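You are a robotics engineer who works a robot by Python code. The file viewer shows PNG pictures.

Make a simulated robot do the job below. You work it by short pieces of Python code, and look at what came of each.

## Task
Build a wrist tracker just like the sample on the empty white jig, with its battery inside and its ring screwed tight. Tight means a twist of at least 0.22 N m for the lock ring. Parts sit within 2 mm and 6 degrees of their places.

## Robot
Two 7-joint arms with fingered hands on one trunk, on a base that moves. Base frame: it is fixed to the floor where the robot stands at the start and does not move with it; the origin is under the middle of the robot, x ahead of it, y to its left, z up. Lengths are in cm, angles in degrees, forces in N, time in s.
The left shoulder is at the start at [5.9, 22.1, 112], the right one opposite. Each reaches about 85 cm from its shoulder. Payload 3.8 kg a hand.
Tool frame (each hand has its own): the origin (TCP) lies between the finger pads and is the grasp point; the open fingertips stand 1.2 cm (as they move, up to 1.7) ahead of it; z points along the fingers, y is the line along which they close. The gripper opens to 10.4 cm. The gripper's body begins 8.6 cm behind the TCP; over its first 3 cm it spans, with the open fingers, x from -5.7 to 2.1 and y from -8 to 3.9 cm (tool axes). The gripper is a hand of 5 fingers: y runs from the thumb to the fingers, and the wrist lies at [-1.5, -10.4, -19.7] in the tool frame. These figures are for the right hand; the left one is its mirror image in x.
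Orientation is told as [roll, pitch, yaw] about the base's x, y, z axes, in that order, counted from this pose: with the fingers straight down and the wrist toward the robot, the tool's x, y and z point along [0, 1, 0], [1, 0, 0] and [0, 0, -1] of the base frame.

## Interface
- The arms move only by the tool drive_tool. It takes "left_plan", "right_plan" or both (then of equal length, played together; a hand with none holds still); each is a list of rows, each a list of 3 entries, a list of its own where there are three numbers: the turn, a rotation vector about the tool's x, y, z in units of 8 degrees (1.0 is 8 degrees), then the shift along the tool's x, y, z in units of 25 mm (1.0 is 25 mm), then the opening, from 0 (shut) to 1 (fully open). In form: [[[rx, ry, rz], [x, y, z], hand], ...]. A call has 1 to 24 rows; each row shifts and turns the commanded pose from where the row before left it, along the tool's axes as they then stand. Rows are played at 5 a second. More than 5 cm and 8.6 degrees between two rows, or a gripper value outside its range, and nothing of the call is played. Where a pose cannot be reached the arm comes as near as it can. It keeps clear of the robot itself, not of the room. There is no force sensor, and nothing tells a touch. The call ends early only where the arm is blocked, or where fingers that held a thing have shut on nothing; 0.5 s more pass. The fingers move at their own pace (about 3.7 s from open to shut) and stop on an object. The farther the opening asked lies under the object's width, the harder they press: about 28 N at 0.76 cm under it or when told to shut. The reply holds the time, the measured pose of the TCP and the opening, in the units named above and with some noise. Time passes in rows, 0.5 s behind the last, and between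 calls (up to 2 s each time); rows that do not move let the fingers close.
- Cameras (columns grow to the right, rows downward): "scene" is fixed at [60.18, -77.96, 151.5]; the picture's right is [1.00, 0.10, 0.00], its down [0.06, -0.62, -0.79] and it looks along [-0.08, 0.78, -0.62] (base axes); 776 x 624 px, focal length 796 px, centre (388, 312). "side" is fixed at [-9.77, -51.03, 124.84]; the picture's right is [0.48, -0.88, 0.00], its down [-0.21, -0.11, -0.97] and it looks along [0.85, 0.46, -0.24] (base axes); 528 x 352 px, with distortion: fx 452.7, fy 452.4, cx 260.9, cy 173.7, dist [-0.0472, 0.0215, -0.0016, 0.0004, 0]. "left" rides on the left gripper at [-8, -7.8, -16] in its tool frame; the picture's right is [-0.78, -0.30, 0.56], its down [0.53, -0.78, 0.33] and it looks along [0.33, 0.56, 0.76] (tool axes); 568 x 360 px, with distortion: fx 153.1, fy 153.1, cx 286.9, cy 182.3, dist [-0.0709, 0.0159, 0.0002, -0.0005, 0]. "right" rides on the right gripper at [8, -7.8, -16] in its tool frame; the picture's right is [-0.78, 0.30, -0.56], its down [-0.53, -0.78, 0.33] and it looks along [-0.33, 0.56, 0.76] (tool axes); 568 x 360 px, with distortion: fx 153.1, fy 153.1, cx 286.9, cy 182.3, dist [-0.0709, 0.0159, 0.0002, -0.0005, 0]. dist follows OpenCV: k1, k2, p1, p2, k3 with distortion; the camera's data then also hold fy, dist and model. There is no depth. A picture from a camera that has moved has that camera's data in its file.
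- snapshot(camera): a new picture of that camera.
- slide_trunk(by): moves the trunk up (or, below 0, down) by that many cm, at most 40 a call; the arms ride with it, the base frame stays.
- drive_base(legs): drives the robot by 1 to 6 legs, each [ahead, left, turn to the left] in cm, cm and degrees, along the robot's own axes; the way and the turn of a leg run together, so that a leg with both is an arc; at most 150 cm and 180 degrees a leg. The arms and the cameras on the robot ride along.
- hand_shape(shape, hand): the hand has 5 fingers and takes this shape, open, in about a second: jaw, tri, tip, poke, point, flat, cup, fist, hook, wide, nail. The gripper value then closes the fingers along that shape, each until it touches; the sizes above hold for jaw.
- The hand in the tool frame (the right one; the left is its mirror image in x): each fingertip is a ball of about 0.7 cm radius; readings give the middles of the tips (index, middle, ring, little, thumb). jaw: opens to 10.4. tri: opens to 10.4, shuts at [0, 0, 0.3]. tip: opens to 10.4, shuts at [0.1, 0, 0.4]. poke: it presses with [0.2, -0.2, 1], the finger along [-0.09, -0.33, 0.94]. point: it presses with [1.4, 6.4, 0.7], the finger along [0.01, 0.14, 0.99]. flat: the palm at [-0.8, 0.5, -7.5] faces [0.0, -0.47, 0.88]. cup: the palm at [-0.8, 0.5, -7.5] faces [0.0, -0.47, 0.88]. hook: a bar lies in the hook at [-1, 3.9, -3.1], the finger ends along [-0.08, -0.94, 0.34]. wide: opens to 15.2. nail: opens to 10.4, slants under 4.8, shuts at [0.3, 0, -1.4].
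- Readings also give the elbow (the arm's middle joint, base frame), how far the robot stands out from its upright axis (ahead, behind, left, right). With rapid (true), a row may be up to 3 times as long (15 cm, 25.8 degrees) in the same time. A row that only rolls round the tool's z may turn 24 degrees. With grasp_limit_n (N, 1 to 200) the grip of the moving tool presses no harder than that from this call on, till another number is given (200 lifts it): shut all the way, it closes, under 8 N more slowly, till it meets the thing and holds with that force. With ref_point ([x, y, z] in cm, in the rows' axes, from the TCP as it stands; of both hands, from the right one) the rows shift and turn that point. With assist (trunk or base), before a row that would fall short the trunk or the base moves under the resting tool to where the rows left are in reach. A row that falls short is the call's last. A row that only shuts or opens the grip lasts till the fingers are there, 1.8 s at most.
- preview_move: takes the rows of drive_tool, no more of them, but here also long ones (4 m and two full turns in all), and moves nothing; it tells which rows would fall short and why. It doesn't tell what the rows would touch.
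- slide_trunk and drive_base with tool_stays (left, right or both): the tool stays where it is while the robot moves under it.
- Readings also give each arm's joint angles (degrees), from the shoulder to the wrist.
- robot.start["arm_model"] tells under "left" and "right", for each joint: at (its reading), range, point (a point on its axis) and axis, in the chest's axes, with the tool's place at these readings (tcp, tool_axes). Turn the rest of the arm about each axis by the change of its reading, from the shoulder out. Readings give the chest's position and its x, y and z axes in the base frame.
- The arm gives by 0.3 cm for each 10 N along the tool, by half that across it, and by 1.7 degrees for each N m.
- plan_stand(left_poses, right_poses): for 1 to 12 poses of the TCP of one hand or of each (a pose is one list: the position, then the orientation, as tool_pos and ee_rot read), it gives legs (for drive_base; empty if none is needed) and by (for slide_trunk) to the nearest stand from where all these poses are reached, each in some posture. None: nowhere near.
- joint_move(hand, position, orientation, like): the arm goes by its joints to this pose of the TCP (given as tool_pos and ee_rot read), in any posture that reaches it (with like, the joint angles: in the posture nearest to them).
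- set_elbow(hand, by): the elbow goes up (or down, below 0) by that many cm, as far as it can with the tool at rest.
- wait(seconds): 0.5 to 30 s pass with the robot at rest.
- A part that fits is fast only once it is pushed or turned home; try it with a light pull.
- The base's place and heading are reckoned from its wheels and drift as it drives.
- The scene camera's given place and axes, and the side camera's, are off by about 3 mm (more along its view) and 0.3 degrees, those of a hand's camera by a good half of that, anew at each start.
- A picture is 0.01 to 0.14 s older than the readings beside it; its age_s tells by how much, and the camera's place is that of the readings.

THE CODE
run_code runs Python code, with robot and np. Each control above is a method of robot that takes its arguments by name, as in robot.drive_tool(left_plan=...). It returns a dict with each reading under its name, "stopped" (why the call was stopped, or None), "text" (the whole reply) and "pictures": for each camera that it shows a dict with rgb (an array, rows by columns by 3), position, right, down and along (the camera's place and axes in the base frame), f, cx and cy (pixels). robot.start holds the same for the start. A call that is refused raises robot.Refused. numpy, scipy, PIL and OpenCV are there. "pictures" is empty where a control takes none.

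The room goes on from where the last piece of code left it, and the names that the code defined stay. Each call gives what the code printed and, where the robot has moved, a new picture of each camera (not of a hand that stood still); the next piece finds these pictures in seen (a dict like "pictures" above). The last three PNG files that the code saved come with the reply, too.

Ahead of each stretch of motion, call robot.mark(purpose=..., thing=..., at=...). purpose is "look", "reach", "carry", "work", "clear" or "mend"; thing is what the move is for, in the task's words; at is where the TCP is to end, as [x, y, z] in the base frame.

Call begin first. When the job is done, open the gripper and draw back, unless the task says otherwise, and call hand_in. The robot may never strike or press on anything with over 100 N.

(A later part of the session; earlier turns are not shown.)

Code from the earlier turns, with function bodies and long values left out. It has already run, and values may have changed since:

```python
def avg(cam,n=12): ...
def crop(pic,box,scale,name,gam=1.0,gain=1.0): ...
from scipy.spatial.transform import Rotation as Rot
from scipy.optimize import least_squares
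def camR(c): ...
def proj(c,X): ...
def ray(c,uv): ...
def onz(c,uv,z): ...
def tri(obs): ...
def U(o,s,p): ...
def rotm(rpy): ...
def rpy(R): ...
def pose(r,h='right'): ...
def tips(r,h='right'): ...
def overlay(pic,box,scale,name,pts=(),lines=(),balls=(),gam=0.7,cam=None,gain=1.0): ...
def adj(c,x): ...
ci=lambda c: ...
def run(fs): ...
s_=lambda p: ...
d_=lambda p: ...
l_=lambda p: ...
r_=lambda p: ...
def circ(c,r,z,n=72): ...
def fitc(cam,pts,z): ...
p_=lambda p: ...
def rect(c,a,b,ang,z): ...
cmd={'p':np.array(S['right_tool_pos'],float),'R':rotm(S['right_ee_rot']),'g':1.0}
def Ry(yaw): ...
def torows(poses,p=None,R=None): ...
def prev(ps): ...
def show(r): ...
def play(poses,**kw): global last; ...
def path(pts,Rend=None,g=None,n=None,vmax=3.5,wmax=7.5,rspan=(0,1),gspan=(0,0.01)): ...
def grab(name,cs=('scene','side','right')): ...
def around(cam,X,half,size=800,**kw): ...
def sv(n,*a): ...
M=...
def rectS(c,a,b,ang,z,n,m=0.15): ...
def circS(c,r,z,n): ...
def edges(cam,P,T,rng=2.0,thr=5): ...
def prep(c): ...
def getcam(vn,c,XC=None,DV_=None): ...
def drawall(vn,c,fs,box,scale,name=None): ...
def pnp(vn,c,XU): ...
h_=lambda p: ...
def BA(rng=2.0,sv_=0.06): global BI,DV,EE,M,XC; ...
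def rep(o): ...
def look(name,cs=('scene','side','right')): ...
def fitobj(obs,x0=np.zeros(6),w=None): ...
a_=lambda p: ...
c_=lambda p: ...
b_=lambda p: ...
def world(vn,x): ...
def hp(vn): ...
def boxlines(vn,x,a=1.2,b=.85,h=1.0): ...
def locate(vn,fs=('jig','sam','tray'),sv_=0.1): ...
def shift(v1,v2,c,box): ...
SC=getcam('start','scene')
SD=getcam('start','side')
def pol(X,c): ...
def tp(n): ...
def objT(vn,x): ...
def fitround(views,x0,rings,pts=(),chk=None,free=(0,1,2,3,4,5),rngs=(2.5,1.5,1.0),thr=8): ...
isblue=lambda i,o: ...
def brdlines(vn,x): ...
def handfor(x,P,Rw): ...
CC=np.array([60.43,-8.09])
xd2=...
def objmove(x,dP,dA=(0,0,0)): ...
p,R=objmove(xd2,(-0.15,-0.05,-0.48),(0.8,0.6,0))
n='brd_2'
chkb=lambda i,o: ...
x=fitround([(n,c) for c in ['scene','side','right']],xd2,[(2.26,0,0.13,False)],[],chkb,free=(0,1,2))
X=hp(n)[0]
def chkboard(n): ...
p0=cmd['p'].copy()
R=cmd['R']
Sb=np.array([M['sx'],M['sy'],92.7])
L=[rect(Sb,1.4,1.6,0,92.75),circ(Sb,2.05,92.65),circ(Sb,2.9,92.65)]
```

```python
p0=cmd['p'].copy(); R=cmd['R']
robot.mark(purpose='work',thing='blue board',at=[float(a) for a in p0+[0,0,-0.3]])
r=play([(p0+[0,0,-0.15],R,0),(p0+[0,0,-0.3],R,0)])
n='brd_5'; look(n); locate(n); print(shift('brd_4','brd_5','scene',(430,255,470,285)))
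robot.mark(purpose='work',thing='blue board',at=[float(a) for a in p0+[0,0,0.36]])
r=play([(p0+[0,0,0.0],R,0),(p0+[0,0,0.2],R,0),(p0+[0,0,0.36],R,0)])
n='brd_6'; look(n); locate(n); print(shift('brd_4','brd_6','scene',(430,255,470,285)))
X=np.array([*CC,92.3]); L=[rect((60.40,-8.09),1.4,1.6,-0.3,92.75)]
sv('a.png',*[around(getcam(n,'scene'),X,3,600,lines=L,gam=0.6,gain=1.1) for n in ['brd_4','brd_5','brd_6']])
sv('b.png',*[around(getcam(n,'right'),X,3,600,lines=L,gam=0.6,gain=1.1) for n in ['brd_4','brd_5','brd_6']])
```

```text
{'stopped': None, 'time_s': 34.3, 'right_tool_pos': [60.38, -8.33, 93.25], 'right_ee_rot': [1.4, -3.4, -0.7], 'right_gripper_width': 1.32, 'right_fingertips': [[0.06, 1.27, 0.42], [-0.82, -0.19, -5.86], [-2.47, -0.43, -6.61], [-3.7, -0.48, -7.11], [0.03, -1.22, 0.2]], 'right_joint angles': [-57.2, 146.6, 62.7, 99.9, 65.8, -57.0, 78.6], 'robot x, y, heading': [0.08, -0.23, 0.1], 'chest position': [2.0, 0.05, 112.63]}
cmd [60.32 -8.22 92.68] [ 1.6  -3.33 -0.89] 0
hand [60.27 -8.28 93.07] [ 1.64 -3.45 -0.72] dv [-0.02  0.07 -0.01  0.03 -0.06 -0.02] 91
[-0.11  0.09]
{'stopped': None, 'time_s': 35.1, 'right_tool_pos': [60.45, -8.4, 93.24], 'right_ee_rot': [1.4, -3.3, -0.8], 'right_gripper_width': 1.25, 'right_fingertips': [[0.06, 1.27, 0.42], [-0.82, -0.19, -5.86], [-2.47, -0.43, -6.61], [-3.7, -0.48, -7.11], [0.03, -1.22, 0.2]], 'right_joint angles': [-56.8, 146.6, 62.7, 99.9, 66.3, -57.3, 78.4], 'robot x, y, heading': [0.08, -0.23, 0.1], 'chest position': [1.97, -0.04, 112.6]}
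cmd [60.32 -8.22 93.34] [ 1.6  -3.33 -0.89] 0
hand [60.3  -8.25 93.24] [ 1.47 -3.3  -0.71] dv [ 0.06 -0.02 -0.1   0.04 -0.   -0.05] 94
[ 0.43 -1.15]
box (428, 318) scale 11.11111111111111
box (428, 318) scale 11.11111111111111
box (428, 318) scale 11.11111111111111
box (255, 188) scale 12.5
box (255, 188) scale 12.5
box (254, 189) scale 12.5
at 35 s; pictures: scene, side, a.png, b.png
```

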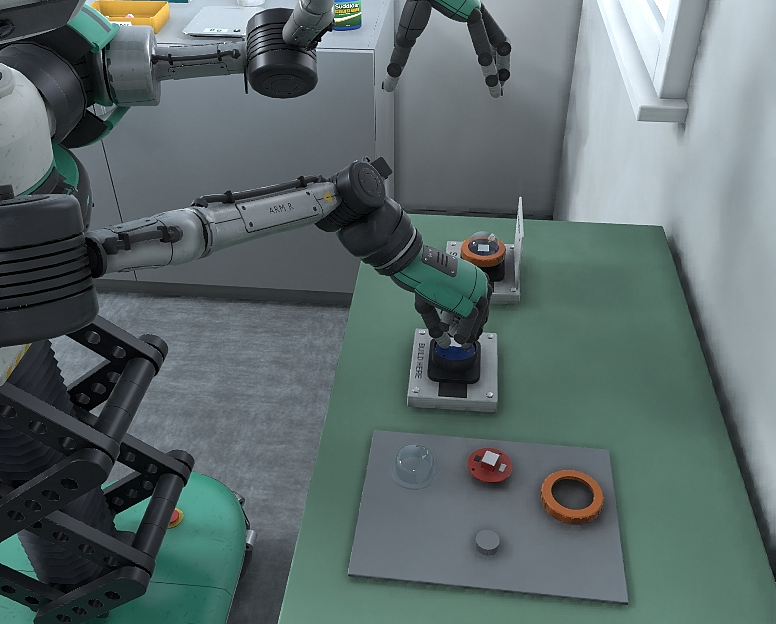

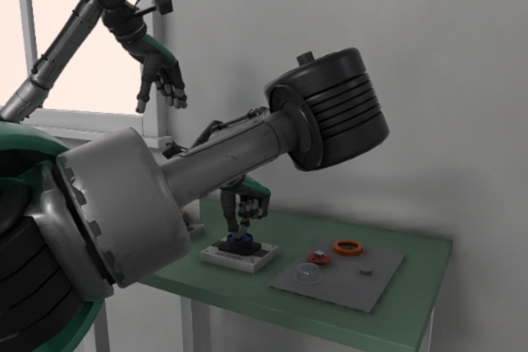

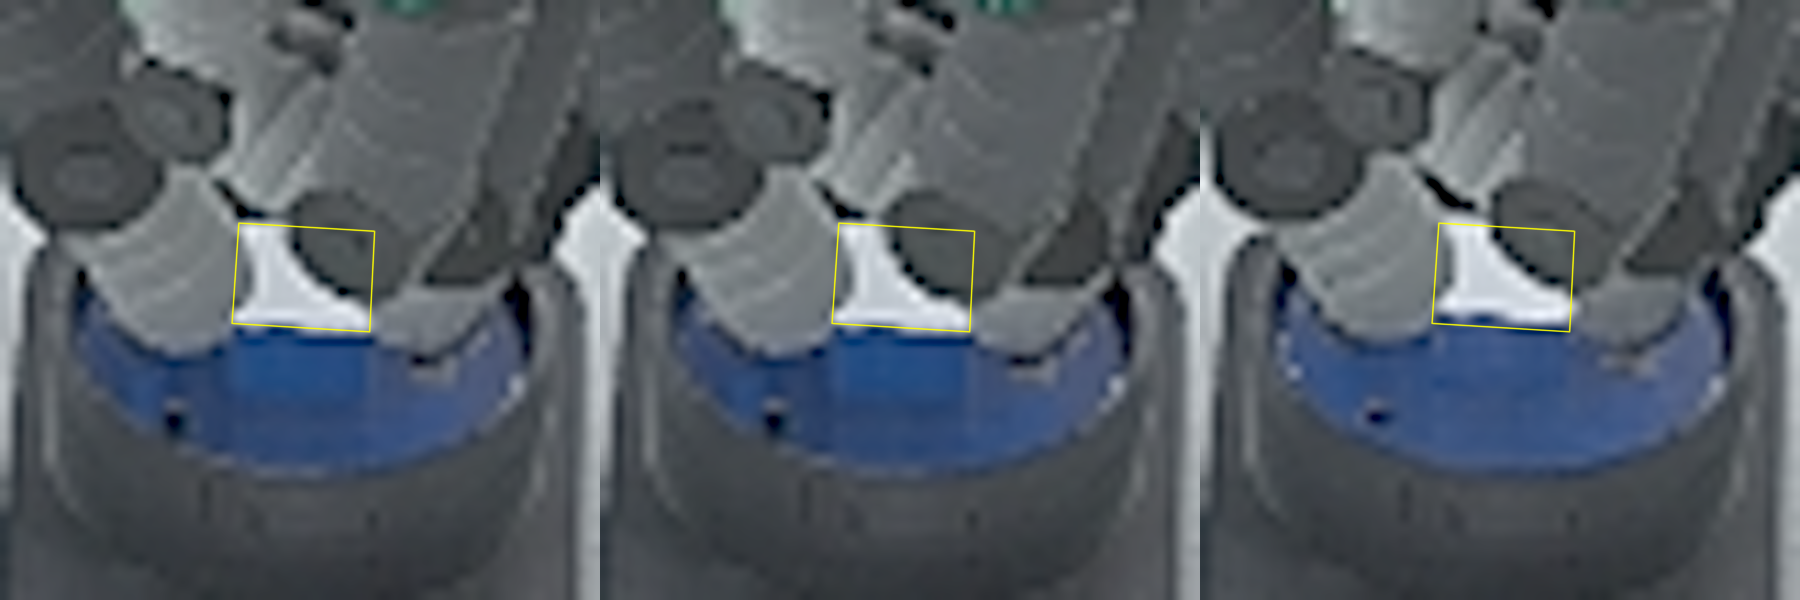

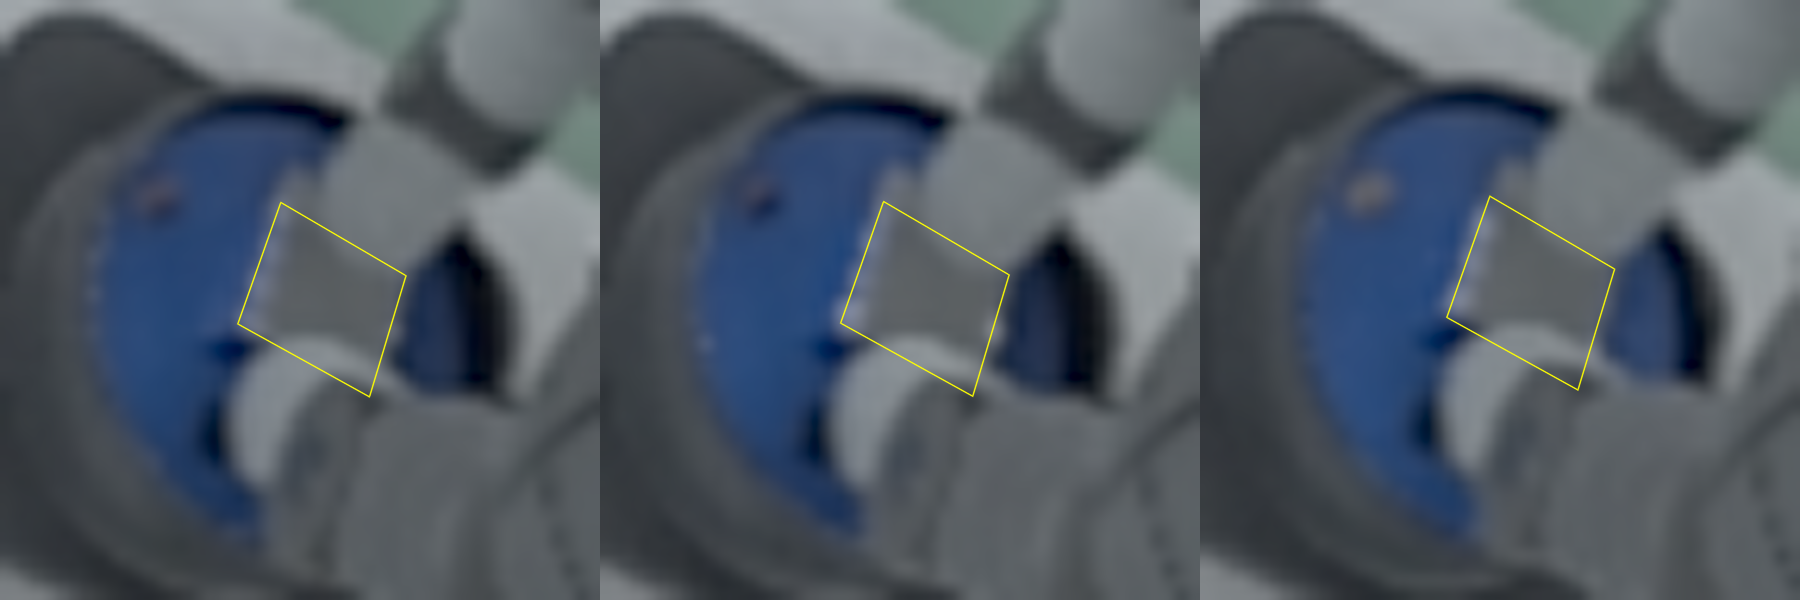

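```python
p0=np.array([60.32,-8.22,93.2]); R=cmd['R']
robot.mark(purpose='work',thing='blue board',at=[60.32,-8.22,92.5])
r=play([(p0+[0,0,-0.1],R,0),(p0+[0,0,-0.4],R,0),(p0+[0,0,-0.7],R,0)])
look('brd_7'); print(shift('brd_4','brd_7','scene',(430,255,470,285)))
robot.mark(purpose='clear',thing='blue board',at=[60.32,-8.22,96.2])
r=play([(p0+[0,0,-0.05],R,0),(p0+[0,0,-0.05],R,0.19),(p0+[0,0,0.3],R,0.19),(p0+[0,0,1.0],R,0.22),(p0+[0,0,2.1],R,0.3),(p0+[0,0,3.0],R,0.4)])
n='brd_rel'; look(n); locate(n)
sv('a.png',*[around(getcam(n,c),X,3,600,lines=L,gam=0.6,gain=1.1) for c in ['scene','side','right']])
Db=onz(getcam('start','scene'),U((384,436),13,(397,452)),88.65); print(Db)
L2=[circ(Db,2.5,88.65),circ(Db,1.9,88.65),circ(Db,1.9,90.4)]
sv('b.png',*[around(getcam(m,c),Db+[0,0,1],3.3,600,lines=L2,gam=1.2,gain=2.2) for m,c in [('start','scene'),('start','side'),('bat_down','right')]])
sv('c.png',*[around(getcam(m,c),Db+[0,0,1],3.3,600,gam=1.2,gain=2.2) for m,c in [('brd_down','right'),('bat_over','right'),('bat_down','right')]])
```

```text
{'stopped': None, 'time_s': 36.0, 'right_tool_pos': [60.31, -8.38, 93.24], 'right_ee_rot': [1.6, -3.6, -0.7], 'right_gripper_width': 1.25, 'right_fingertips': [[0.06, 1.27, 0.42], [-0.82, -0.19, -5.86], [-2.47, -0.43, -6.61], [-3.7, -0.48, -7.11], [0.03, -1.22, 0.2]], 'right_joint angles': [-57.1, 146.7, 62.5, 99.8, 65.8, -56.8, 78.8], 'robot x, y, heading': [0.08, -0.23, 0.1], 'chest position': [1.96, 0.05, 112.54]}
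cmd [60.32 -8.22 92.5 ] [ 1.6  -3.33 -0.89] 0
[-0.2   0.11]
{'stopped': None, 'time_s': 38.3, 'right_tool_pos': [60.41, -8.3, 96.29], 'right_ee_rot': [1.3, -3.5, -0.8], 'right_gripper_width': 3.86, 'right_fingertips': [[0.07, 2.68, 0.43], [-0.91, -0.28, -5.05], [-2.47, -0.59, -5.68], [-3.67, -0.81, -6.28], [0.03, -2.81, 0.29]], 'right_joint angles': [-53.8, 146.5, 63.8, 99.6, 70.3, -58.9, 75.7], 'robot x, y, heading': [0.08, -0.23, 0.1], 'chest position': [2.11, -0.07, 112.49]}
cmd [60.32 -8.22 96.2 ] [ 1.6  -3.33 -0.89] 0.4
hand [60.32 -8.18 96.22] [ 1.53 -3.4  -0.73] dv [ 0.04  0.07  0.07  0.03 -0.05  0.01] 104
box (428, 318) scale 11.11111111111111
box (223, 220) scale 18.75
box (246, 196) scale 13.636363636363637
[ 56.93 -23.8   88.65]
box (381, 431) scale 9.090909090909092
box (287, 253) scale 15.0
box (207, 212) scale 8.823529411764707
box (178, 125) scale 10.0
box (315, 251) scale 15.0
box (207, 212) scale 8.823529411764707
at 38 s; pictures: scene, right, side, a.png, b.png, c.png
```

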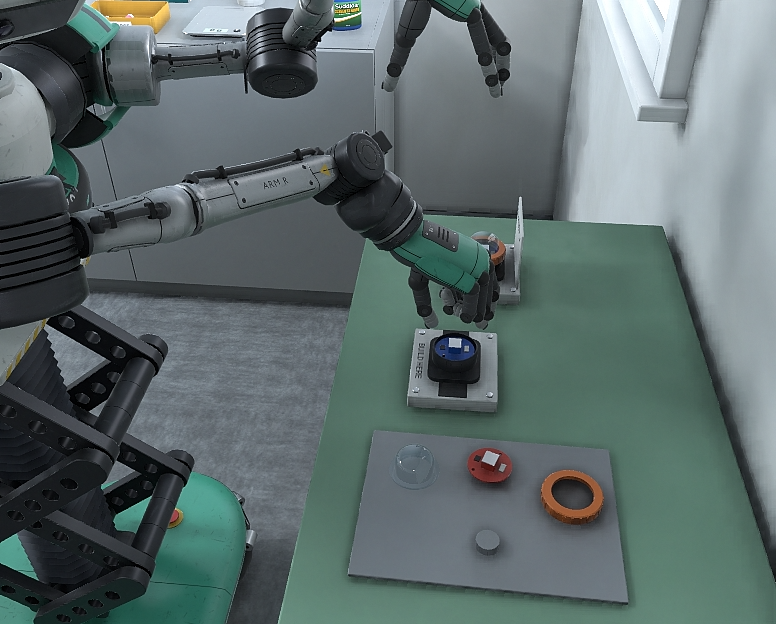

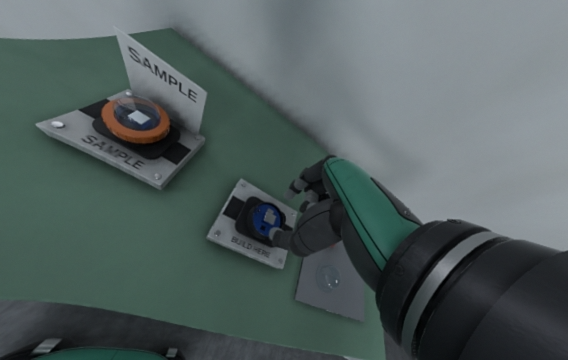

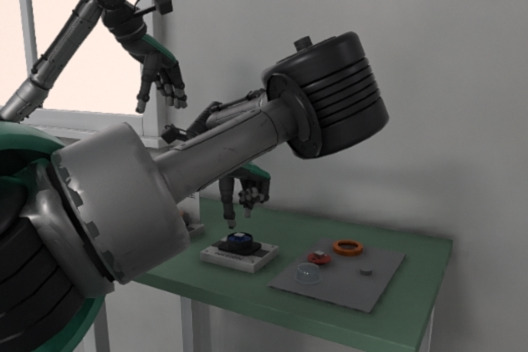

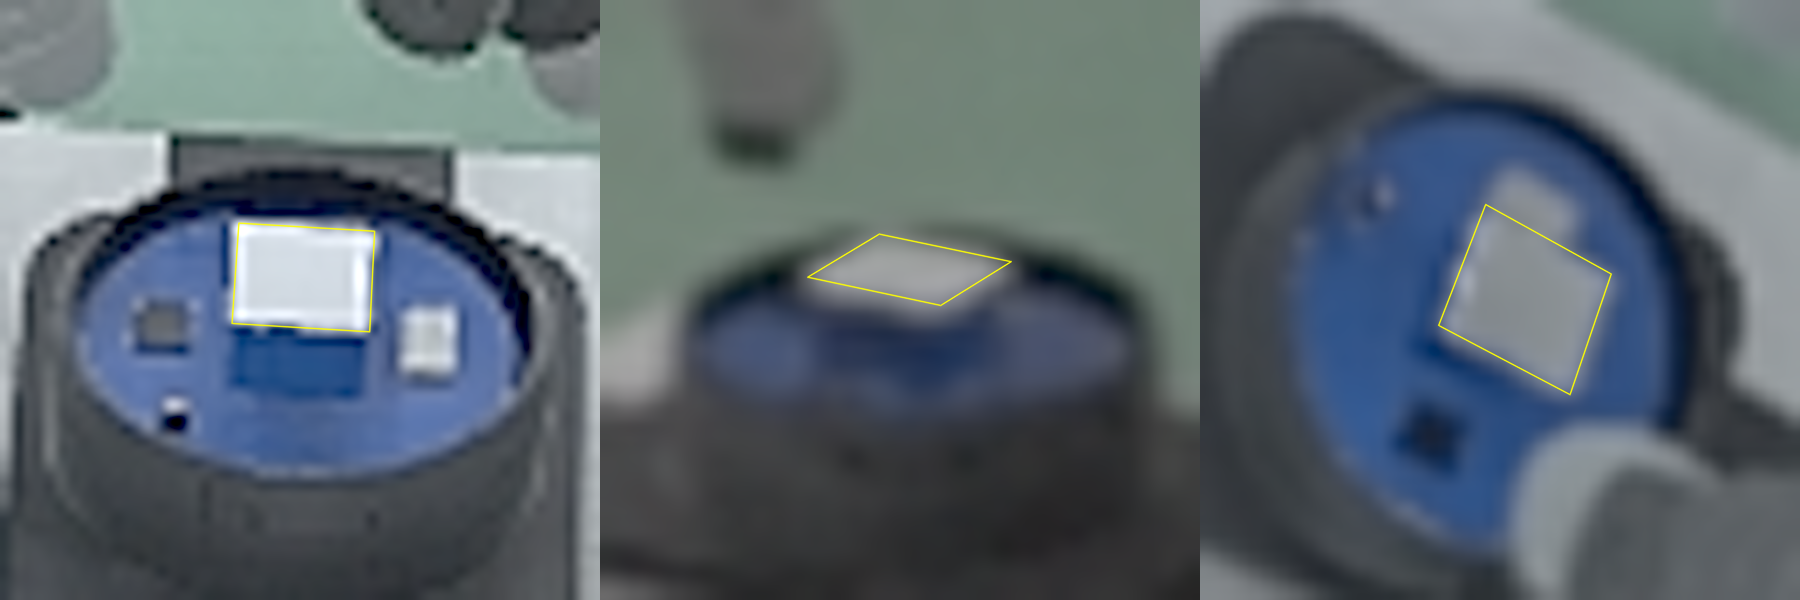

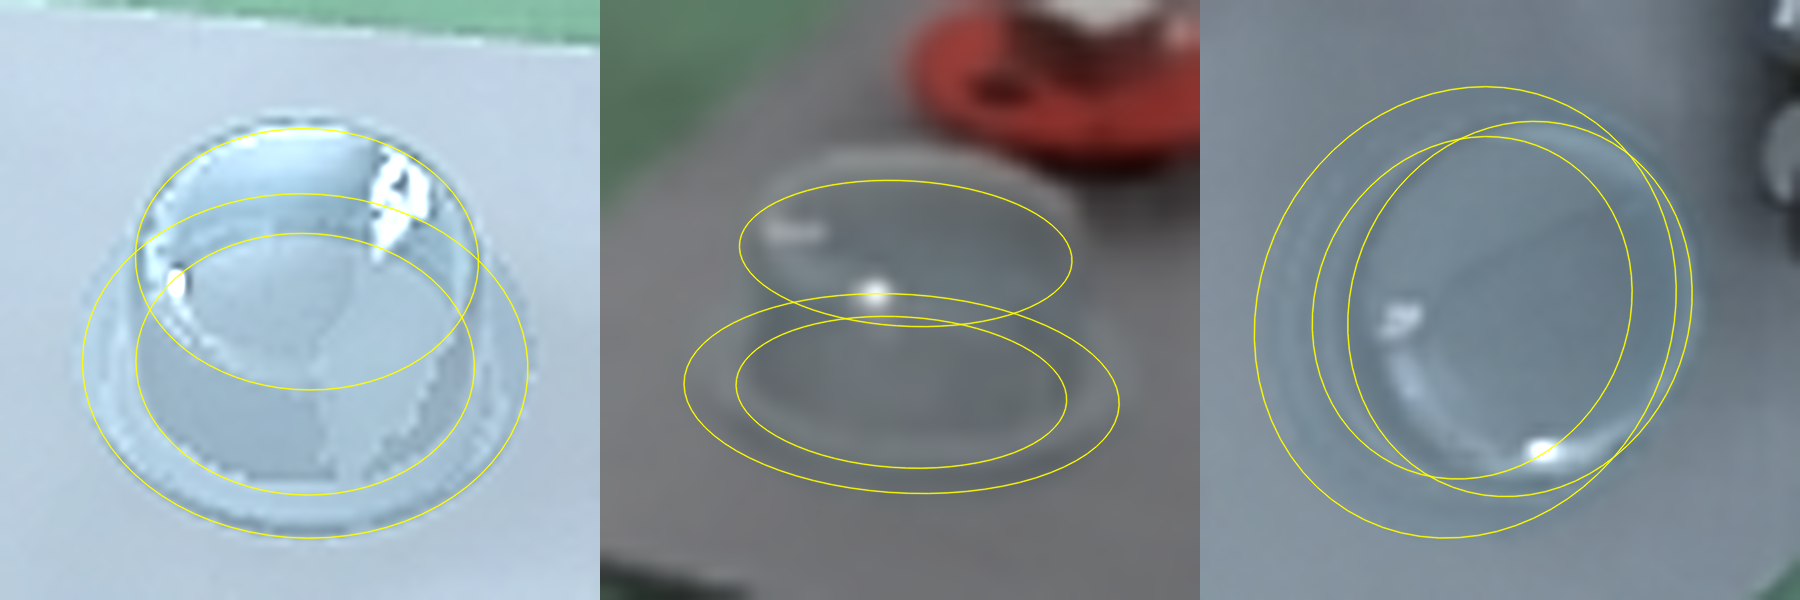

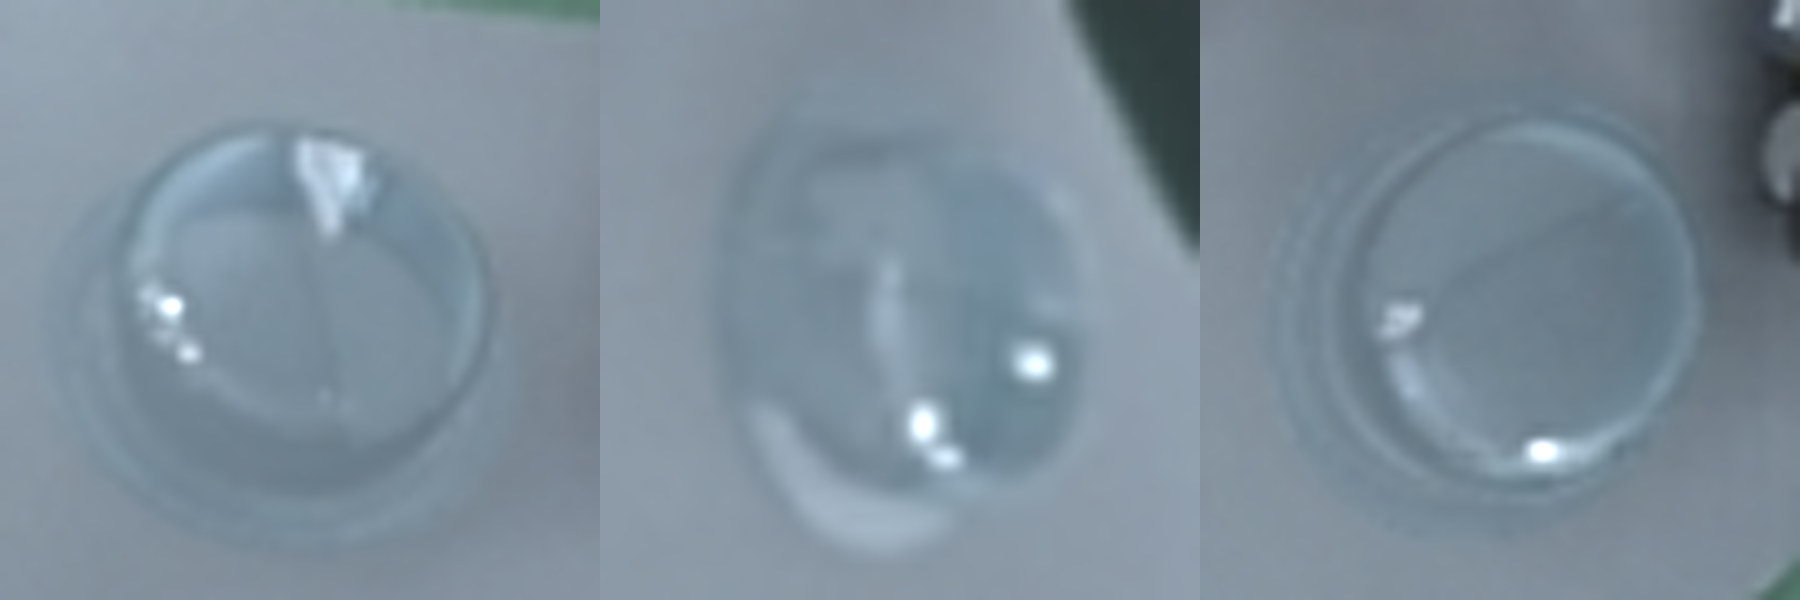

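```python
def fitcirc3(obs,x0):
    f=lambda x:np.array([np.linalg.norm(onz(c,u,x[3])[:2]-x[:2])-x[2] for c,u in obs]); s=least_squares(f,x0); return s.x,s.fun
H1=getcam('bat_down','right');H2=getcam('brd_down','right')
ob=[(SC,U((384,436),13,p)) for p in [(68,455),(728,455),(400,688),(150,600),(650,605),(110,320),(690,330)]]+[(H1,U((207,212),8.824,p)) for p in [(70,330),(140,160),(300,92),(250,532),(112,460),(400,495)]]+[(H2,U((178,125),10,p)) for p in [(45,330),(100,475),(290,555),(450,490),(515,370),(90,210)]]
x,e=fitcirc3(ob,[56.9,-23.9,2.5,88.9]); print(x,e); Db=np.array([x[0],x[1],x[3]])
L2=[circ(Db,x[2],x[3]),circ(Db,1.9,x[3]+.1),circ(Db,1.9,90.5),circ(Db,1.5,90.95)]
sv('b.png',*[around(getcam(m,c),Db+[0,0,1],3.3,600,lines=L2,gam=1.2,gain=2.2) for m,c in [('start','scene'),('start','side'),('bat_over','right')]])
# sample ring and dome
H3=getcam('brd_over','right')
L3=[circ(Sb,2.05,92.83),circ(Sb,2.93,92.83),circ(Sb,2.98,91.58),circ(Sb,1.5,94.3)]
sv('c.png',around(SC,Sb,3.5,600,lines=L3),around(SD,Sb,3.5,600,lines=L3),around(H3,Sb,4.6,600,lines=L3))
```

```text
[ 56.89 -23.94   2.53  89.  ] [ 0.01  0.1  -0.03 -0.03  0.05 -0.02  0.08  0.01 -0.05 -0.17 -0.07 -0.01  0.02 -0.04  0.08  0.09 -0.09  0.05  0.03]
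box (381, 429) scale 9.090909090909092
box (287, 252) scale 15.0
box (317, 252) scale 15.0
box (456, 221) scale 11.11111111111111
box (153, 197) scale 18.75
box (88, 58) scale 6.521739130434782
at 38 s; pictures: b.png, c.png
```

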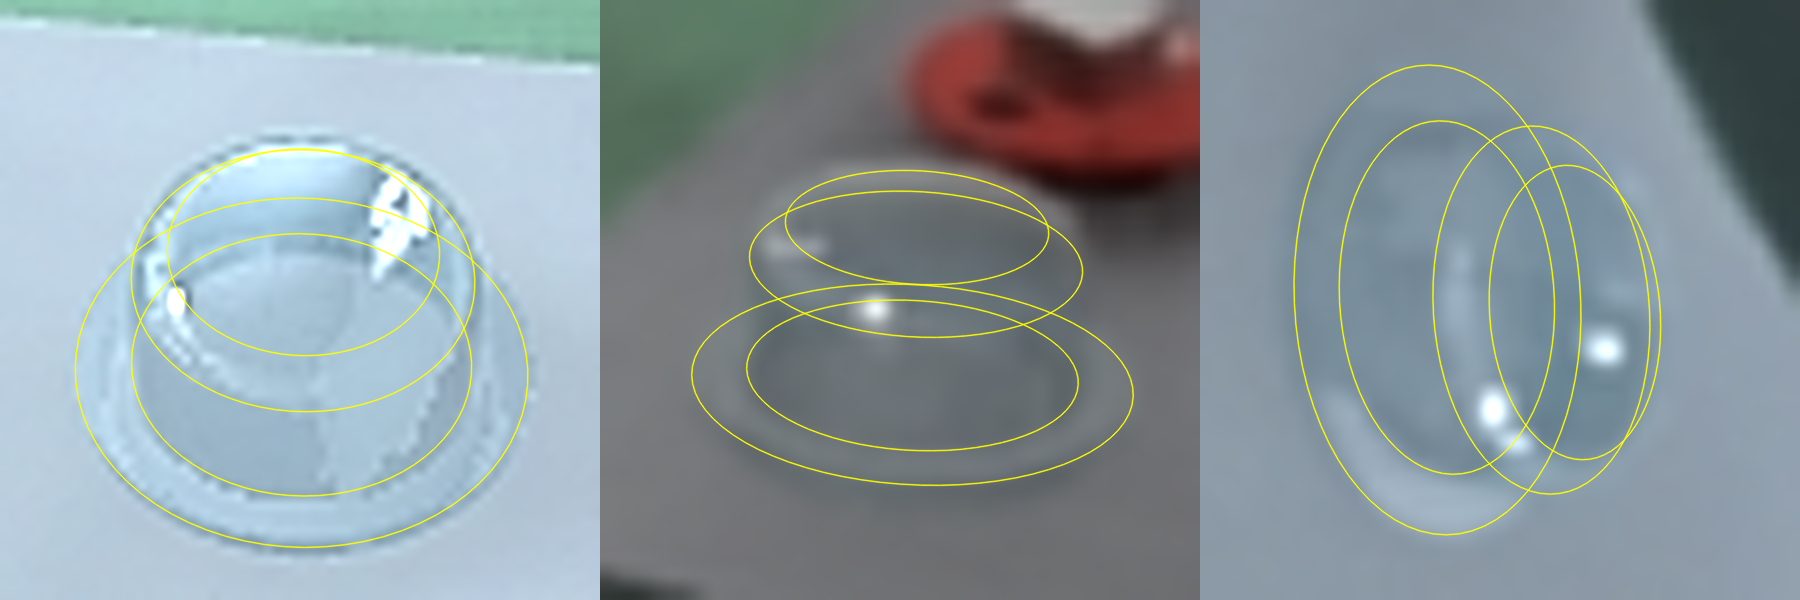

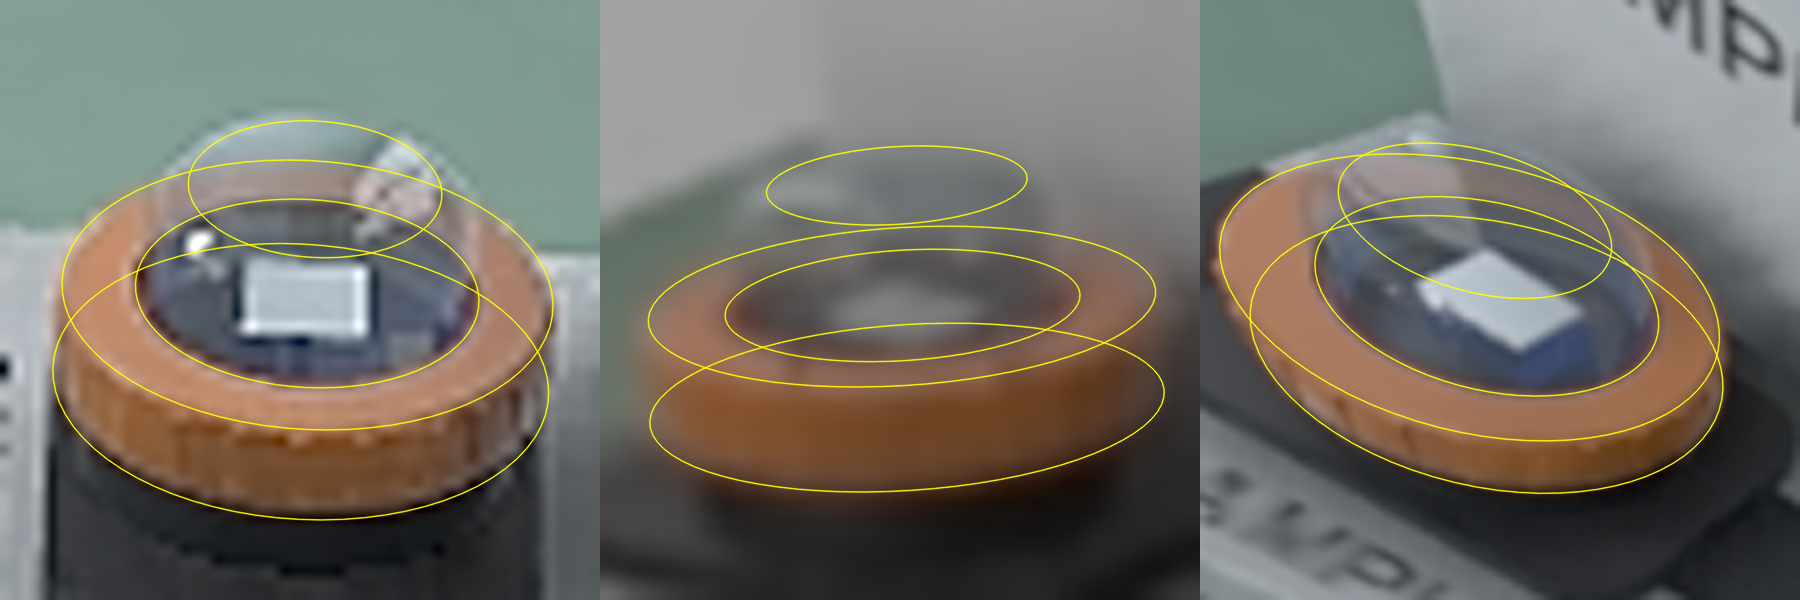

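```python
Db=np.array([56.91,-23.93,89.0])
robot.mark(purpose='reach',thing='dome',at=[56.96,-23.88,90.55])
last=r=robot.hand_shape(shape='tri',hand='right'); cmd['g']=1.0; show(r)
r=play(path([(59.5,-13,97.5),(57,-23.5,98),(56.96,-23.88,93.6)],Ry(0),g=0.54))
n='dome_hover'; look(n); locate(n,['jig','tray','red'])
T=tp(n); B=[(T[i],.7) for i in(0,1,4)]; print(T[[0,1,4]])
L2=[circ(Db,2.53,89),circ(Db,1.93,90.6)]
sv('a.png',*[around(getcam(n,c),Db+[0,0,2.5],5.5,600,lines=L2,balls=B,gam=0.7,gain=1.2) for c in ['scene','side','right']])
```

```text
{'stopped': None, 'time_s': 39.2, 'right_tool_pos': [60.4, -8.3, 96.24], 'right_ee_rot': [1.3, -3.5, -0.8], 'right_gripper_width': 9.4, 'right_fingertips': [[0.81, 5.63, 0.38], [-0.87, 5.5, 0.37], [-2.43, -0.71, -5.49], [-3.69, -0.82, -6.19], [-0.03, -5.83, 0.19]], 'right_joint angles': [-53.9, 146.5, 63.8, 99.6, 70.3, -58.9, 75.7], 'robot x, y, heading': [0.08, -0.23, 0.1], 'chest position': [2.12, -0.07, 112.49]}
cmd [60.32 -8.22 96.2 ] [ 1.6  -3.33 -0.89] 1.0
{'stopped': None, 'time_s': 41.3, 'right_tool_pos': [57.15, -23.94, 93.57], 'right_ee_rot': [-0.1, -0.2, 0.0], 'right_gripper_width': 5.7, 'right_fingertips': [[0.91, 3.48, 0.43], [-0.86, 3.5, 0.44], [-2.43, -0.71, -5.49], [-3.57, -0.82, -6.18], [0.02, -3.6, 0.3]], 'right_joint angles': [-48.2, 121.6, 54.1, 109.3, 71.1, -53.6, 58.1], 'robot x, y, heading': [0.08, -0.23, 0.1], 'chest position': [2.0, -0.03, 112.65]}
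cmd [ 56.96 -23.88  93.6 ] [-0.  0. -0.] 0.54
hand [ 56.98 -23.78  93.5 ] [ 0.12 -0.2  -0.04] dv [-0.09  0.07  0.04  0.05 -0.03 -0.1 ] 106
[[ 60.47 -22.87  93.08]
 [ 60.49 -24.64  93.07]
 [ 53.39 -23.76  93.19]]
box (358, 396) scale 5.357142857142857
box (275, 231) scale 9.090909090909092
box (234, 174) scale 7.142857142857143
at 41 s; pictures: scene, right, side, a.png
```

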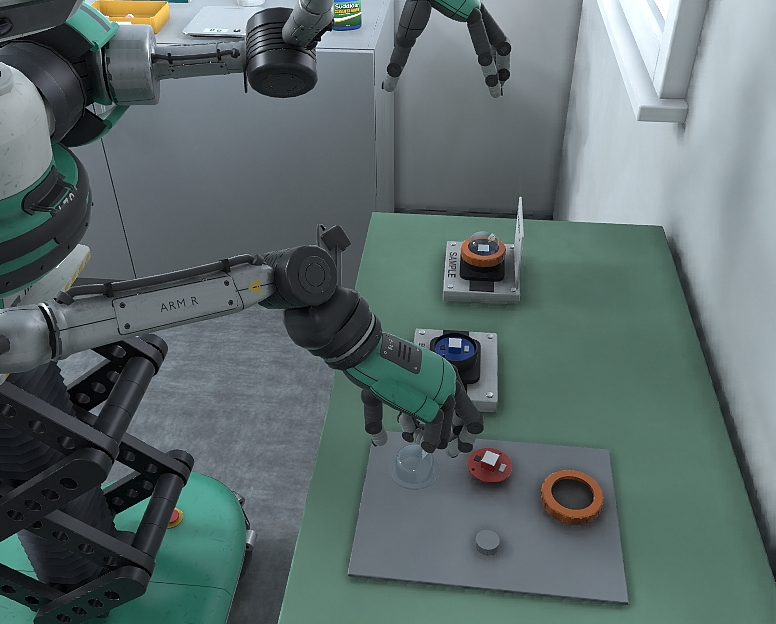

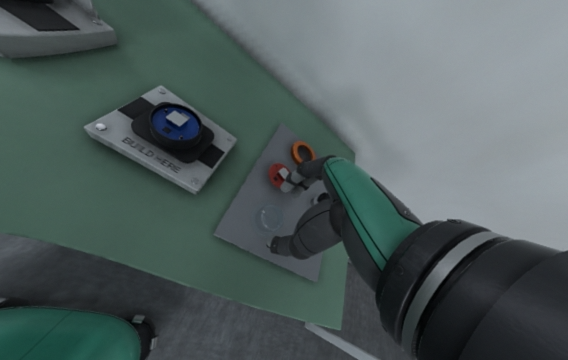

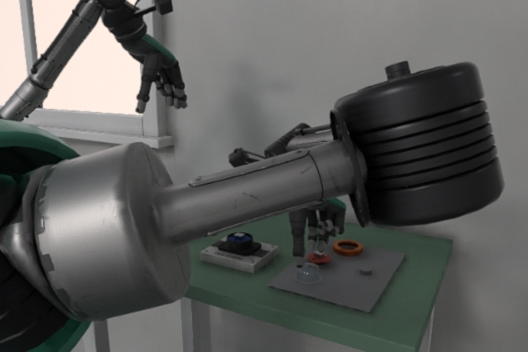

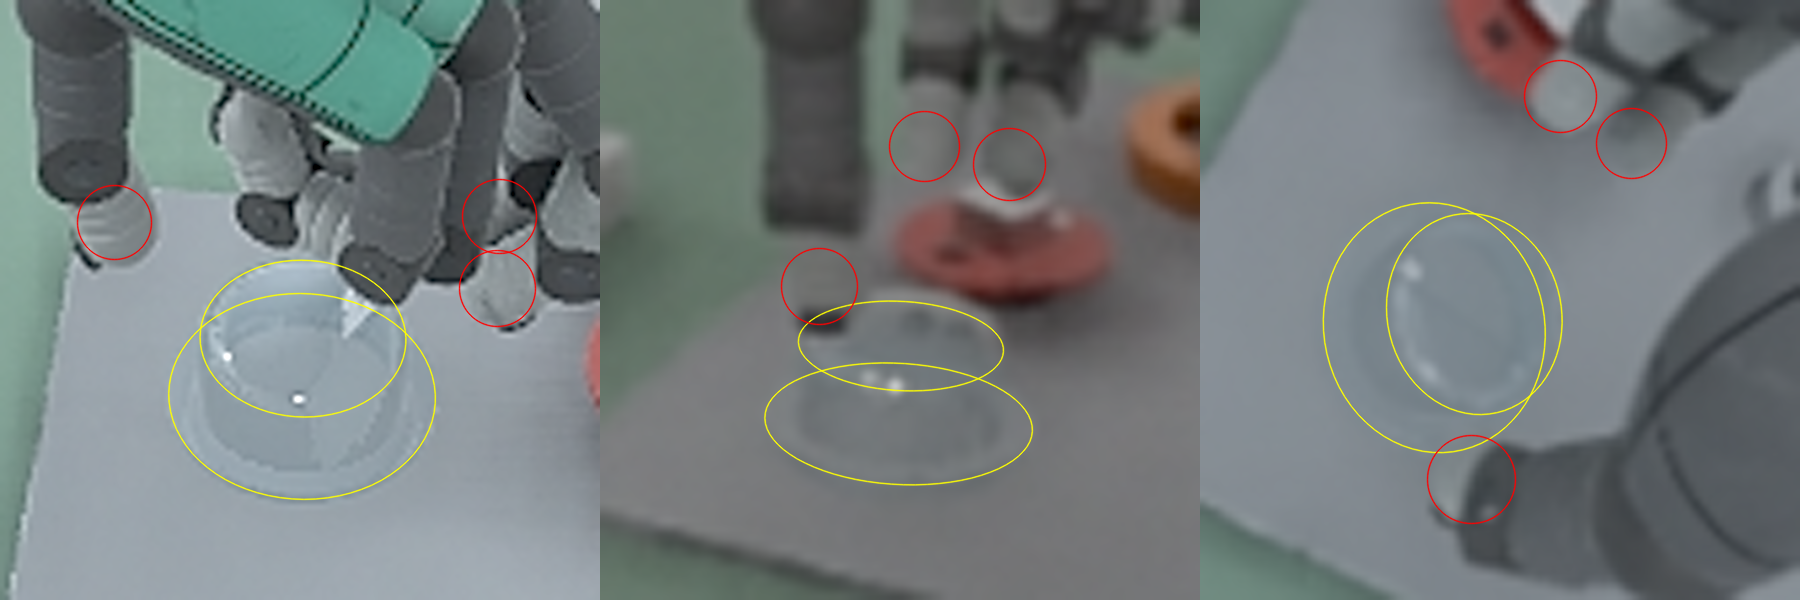

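```python
p=np.array([56.89,-23.98,90.55]); R=cmd['R']
r=play(path([p],n=4)+[(p,R,0.0),(p,R,0.0)],grasp_limit_n=6)
n='dome_grip'; look(n); locate(n,['jig','tray'])
T=tp(n); B=[(T[i],.7) for i in(0,1,4)]; print(T[[0,1,4]])
sv('a.png',*[around(getcam(n,c),Db+[0,0,1],4,600,lines=L2,gam=1.0,gain=1.8) for c in ['scene','side','right']])
sv('b.png',around(getcam(n,'right'),[*CC,92],4,900,gam=0.6,gain=1.2))
```

```text
{'stopped': None, 'time_s': 44.3, 'right_tool_pos': [57.05, -23.94, 90.6], 'right_ee_rot': [-0.2, -0.2, 0.0], 'right_gripper_width': 3.14, 'right_fingertips': [[0.97, 2.21, 0.41], [-0.92, 2.2, 0.44], [-2.51, -0.64, -6.15], [-3.59, -0.61, -6.68], [0.01, -2.72, 0.31]], 'right_joint angles': [-49.1, 122.8, 49.7, 109.5, 67.4, -49.5, 62.1], 'robot x, y, heading': [0.08, -0.23, 0.1], 'chest position': [1.99, -0.12, 112.73]}
cmd [ 56.89 -23.98  90.55] [-0.  0. -0.] 0.0
hand [ 56.83 -23.86  90.46] [ 0.08 -0.24 -0.08] dv [-0.09  0.19 -0.05  0.   -0.02 -0.04] 77
[[ 59.04 -22.9   90.07]
 [ 59.03 -24.79  90.03]
 [ 54.11 -23.85  90.14]]
box (374, 422) scale 7.5
box (283, 248) scale 12.5
box (250, 181) scale 9.375
box (135, 58) scale 10.465116279069768
at 44 s; pictures: scene, right, side, a.png, b.png
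```

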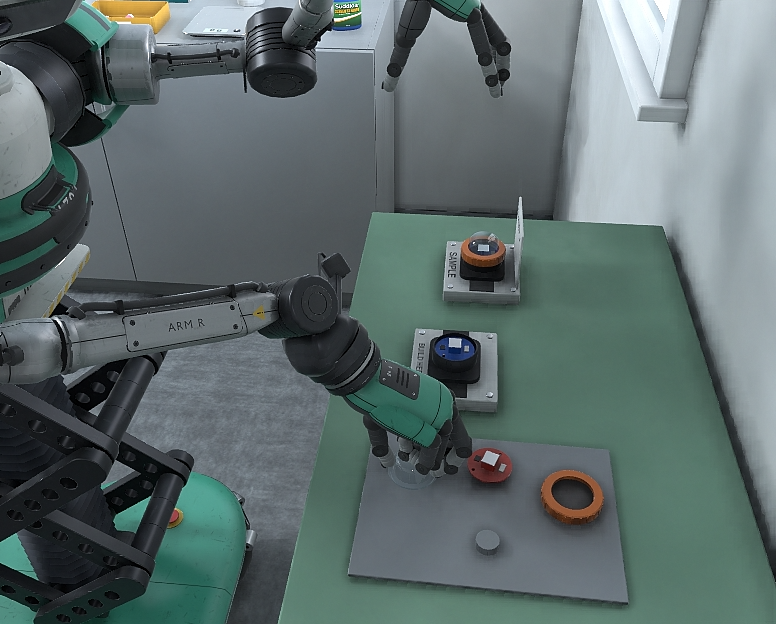

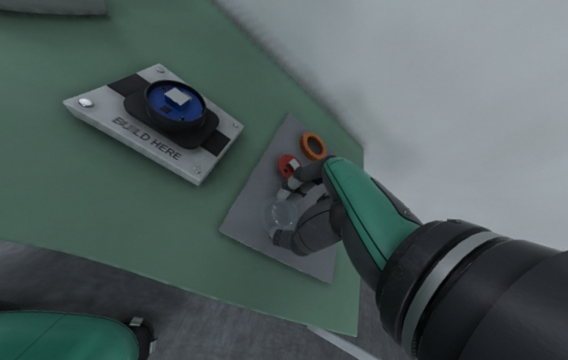

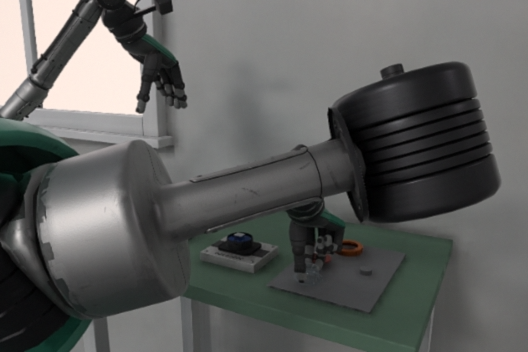

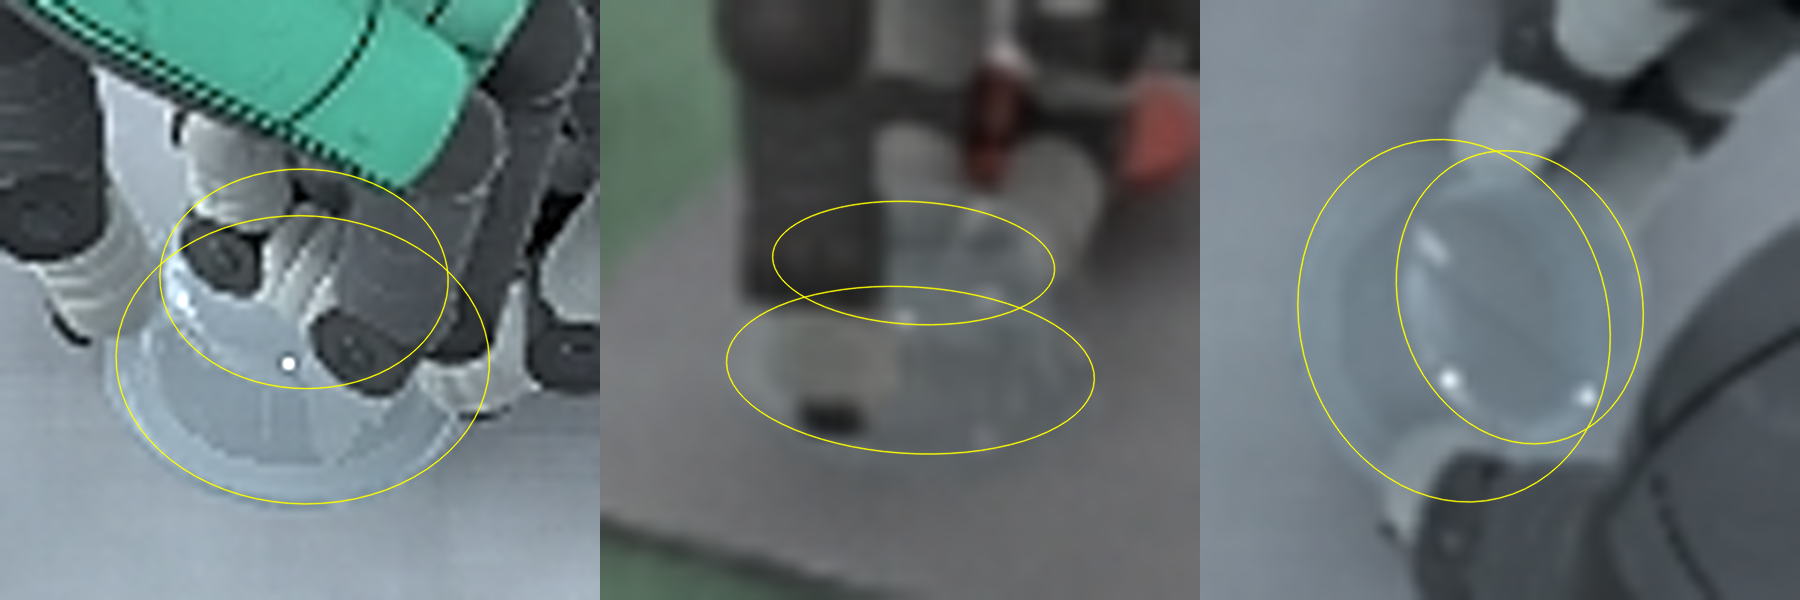

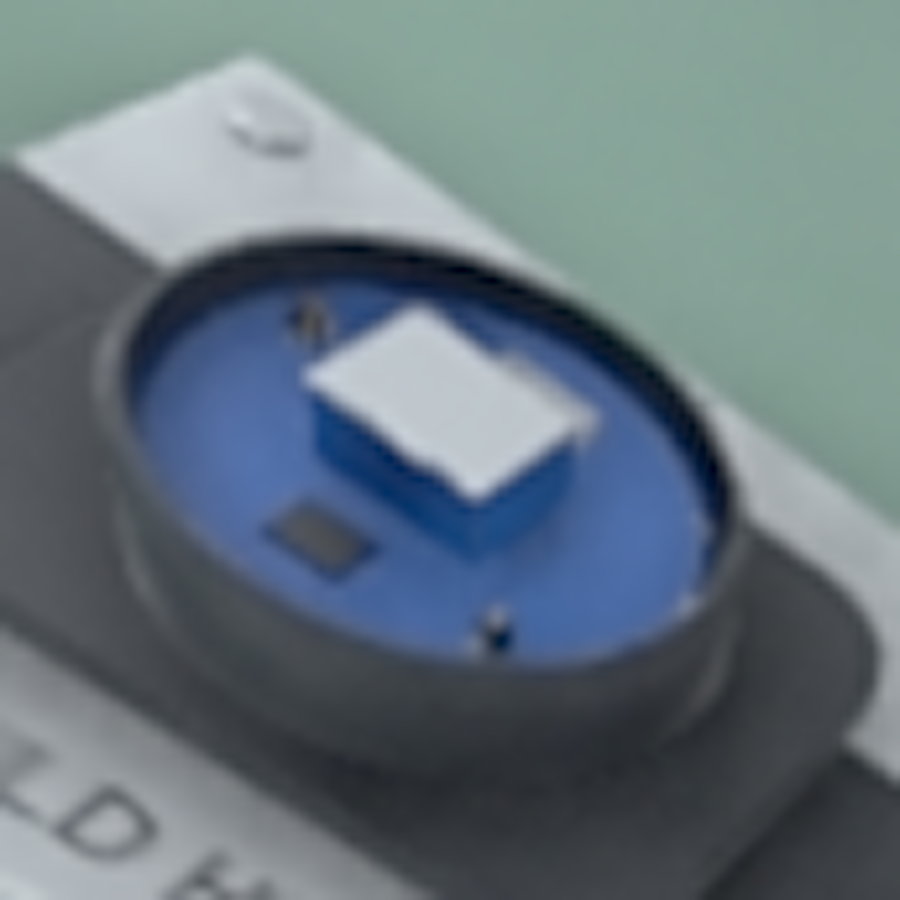

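```python
CC=np.array([60.40,-8.09])
xm=np.array([0.02,-0.15,1.46,0,0,0.])
p,R=handfor(xm,[*CC,93.35],Ry(0)); p=p+[0.03,0.04,0.06]
robot.mark(purpose='carry',thing='dome',at=[float(a) for a in p-[0,0,1.0]])
r=play(path([(56.89,-23.98,97),(57,-23,99),(p[0],p[1]-1,100),(p[0],p[1],98),p],R,vmax=3.0))
n='dome_over'; look(n); locate(n); print(world(n,xm))
def domelines(vn,x):
    p,R=objT(vn,x); f=lambda Q:p+Q@R.T
    return [f(circ((0,0),2.53,0)),f(circ((0,0),1.93,-1.6)),f(circ((0,0),2.27,0.62))]
X=hp(n)[0]
sv('a.png',*[around(getcam(n,c),X-[0,0,1.5],3.8,600,lines=domelines(n,xm),gam=0.6,gain=1.1) for c in ['scene','side','right']])
sv('b.png',*[around(getcam(n,c),X-[0,0,1.5],3.8,900,gam=0.7,gain=1.4) for c in ['scene','right']])
sv('c.png',around(getcam(n,'side'),X-[0,0,1.5],3.8,900,gam=0.7,gain=1.7))
```

```text
{'stopped': None, 'time_s': 47.3, 'right_tool_pos': [60.62, -7.95, 94.86], 'right_ee_rot': [-0.2, -0.2, 0.0], 'right_gripper_width': 3.1, 'right_fingertips': [[1.05, 2.07, 0.59], [-0.92, 2.2, 0.44], [-2.48, -0.49, -6.66], [-3.72, -0.69, -7.09], [0.01, -2.72, 0.31]], 'right_joint angles': [-62.3, 146.6, 72.2, 95.7, 69.0, -64.4, 69.8], 'robot x, y, heading': [0.08, -0.23, 0.1], 'chest position': [2.06, -0.1, 112.6]}
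cmd [60.58 -8.07 94.87] [-0.  0.  0.] 0.0
hand [60.63 -8.04 94.79] [ 0.07 -0.2  -0.27] dv [ 0.02  0.14  0.15 -0.07 -0.01  0.09] 95
(array([60.48, -8.02, 93.33]), array([ 0.07, -0.2 , -0.27]))
box (423, 305) scale 8.823529411764707
box (219, 211) scale 15.0
box (247, 184) scale 10.0
box (423, 305) scale 13.235294117647058
box (247, 184) scale 15.0
box (219, 211) scale 22.5
at 47 s; pictures: scene, right, side, a.png, b.png, c.png
```

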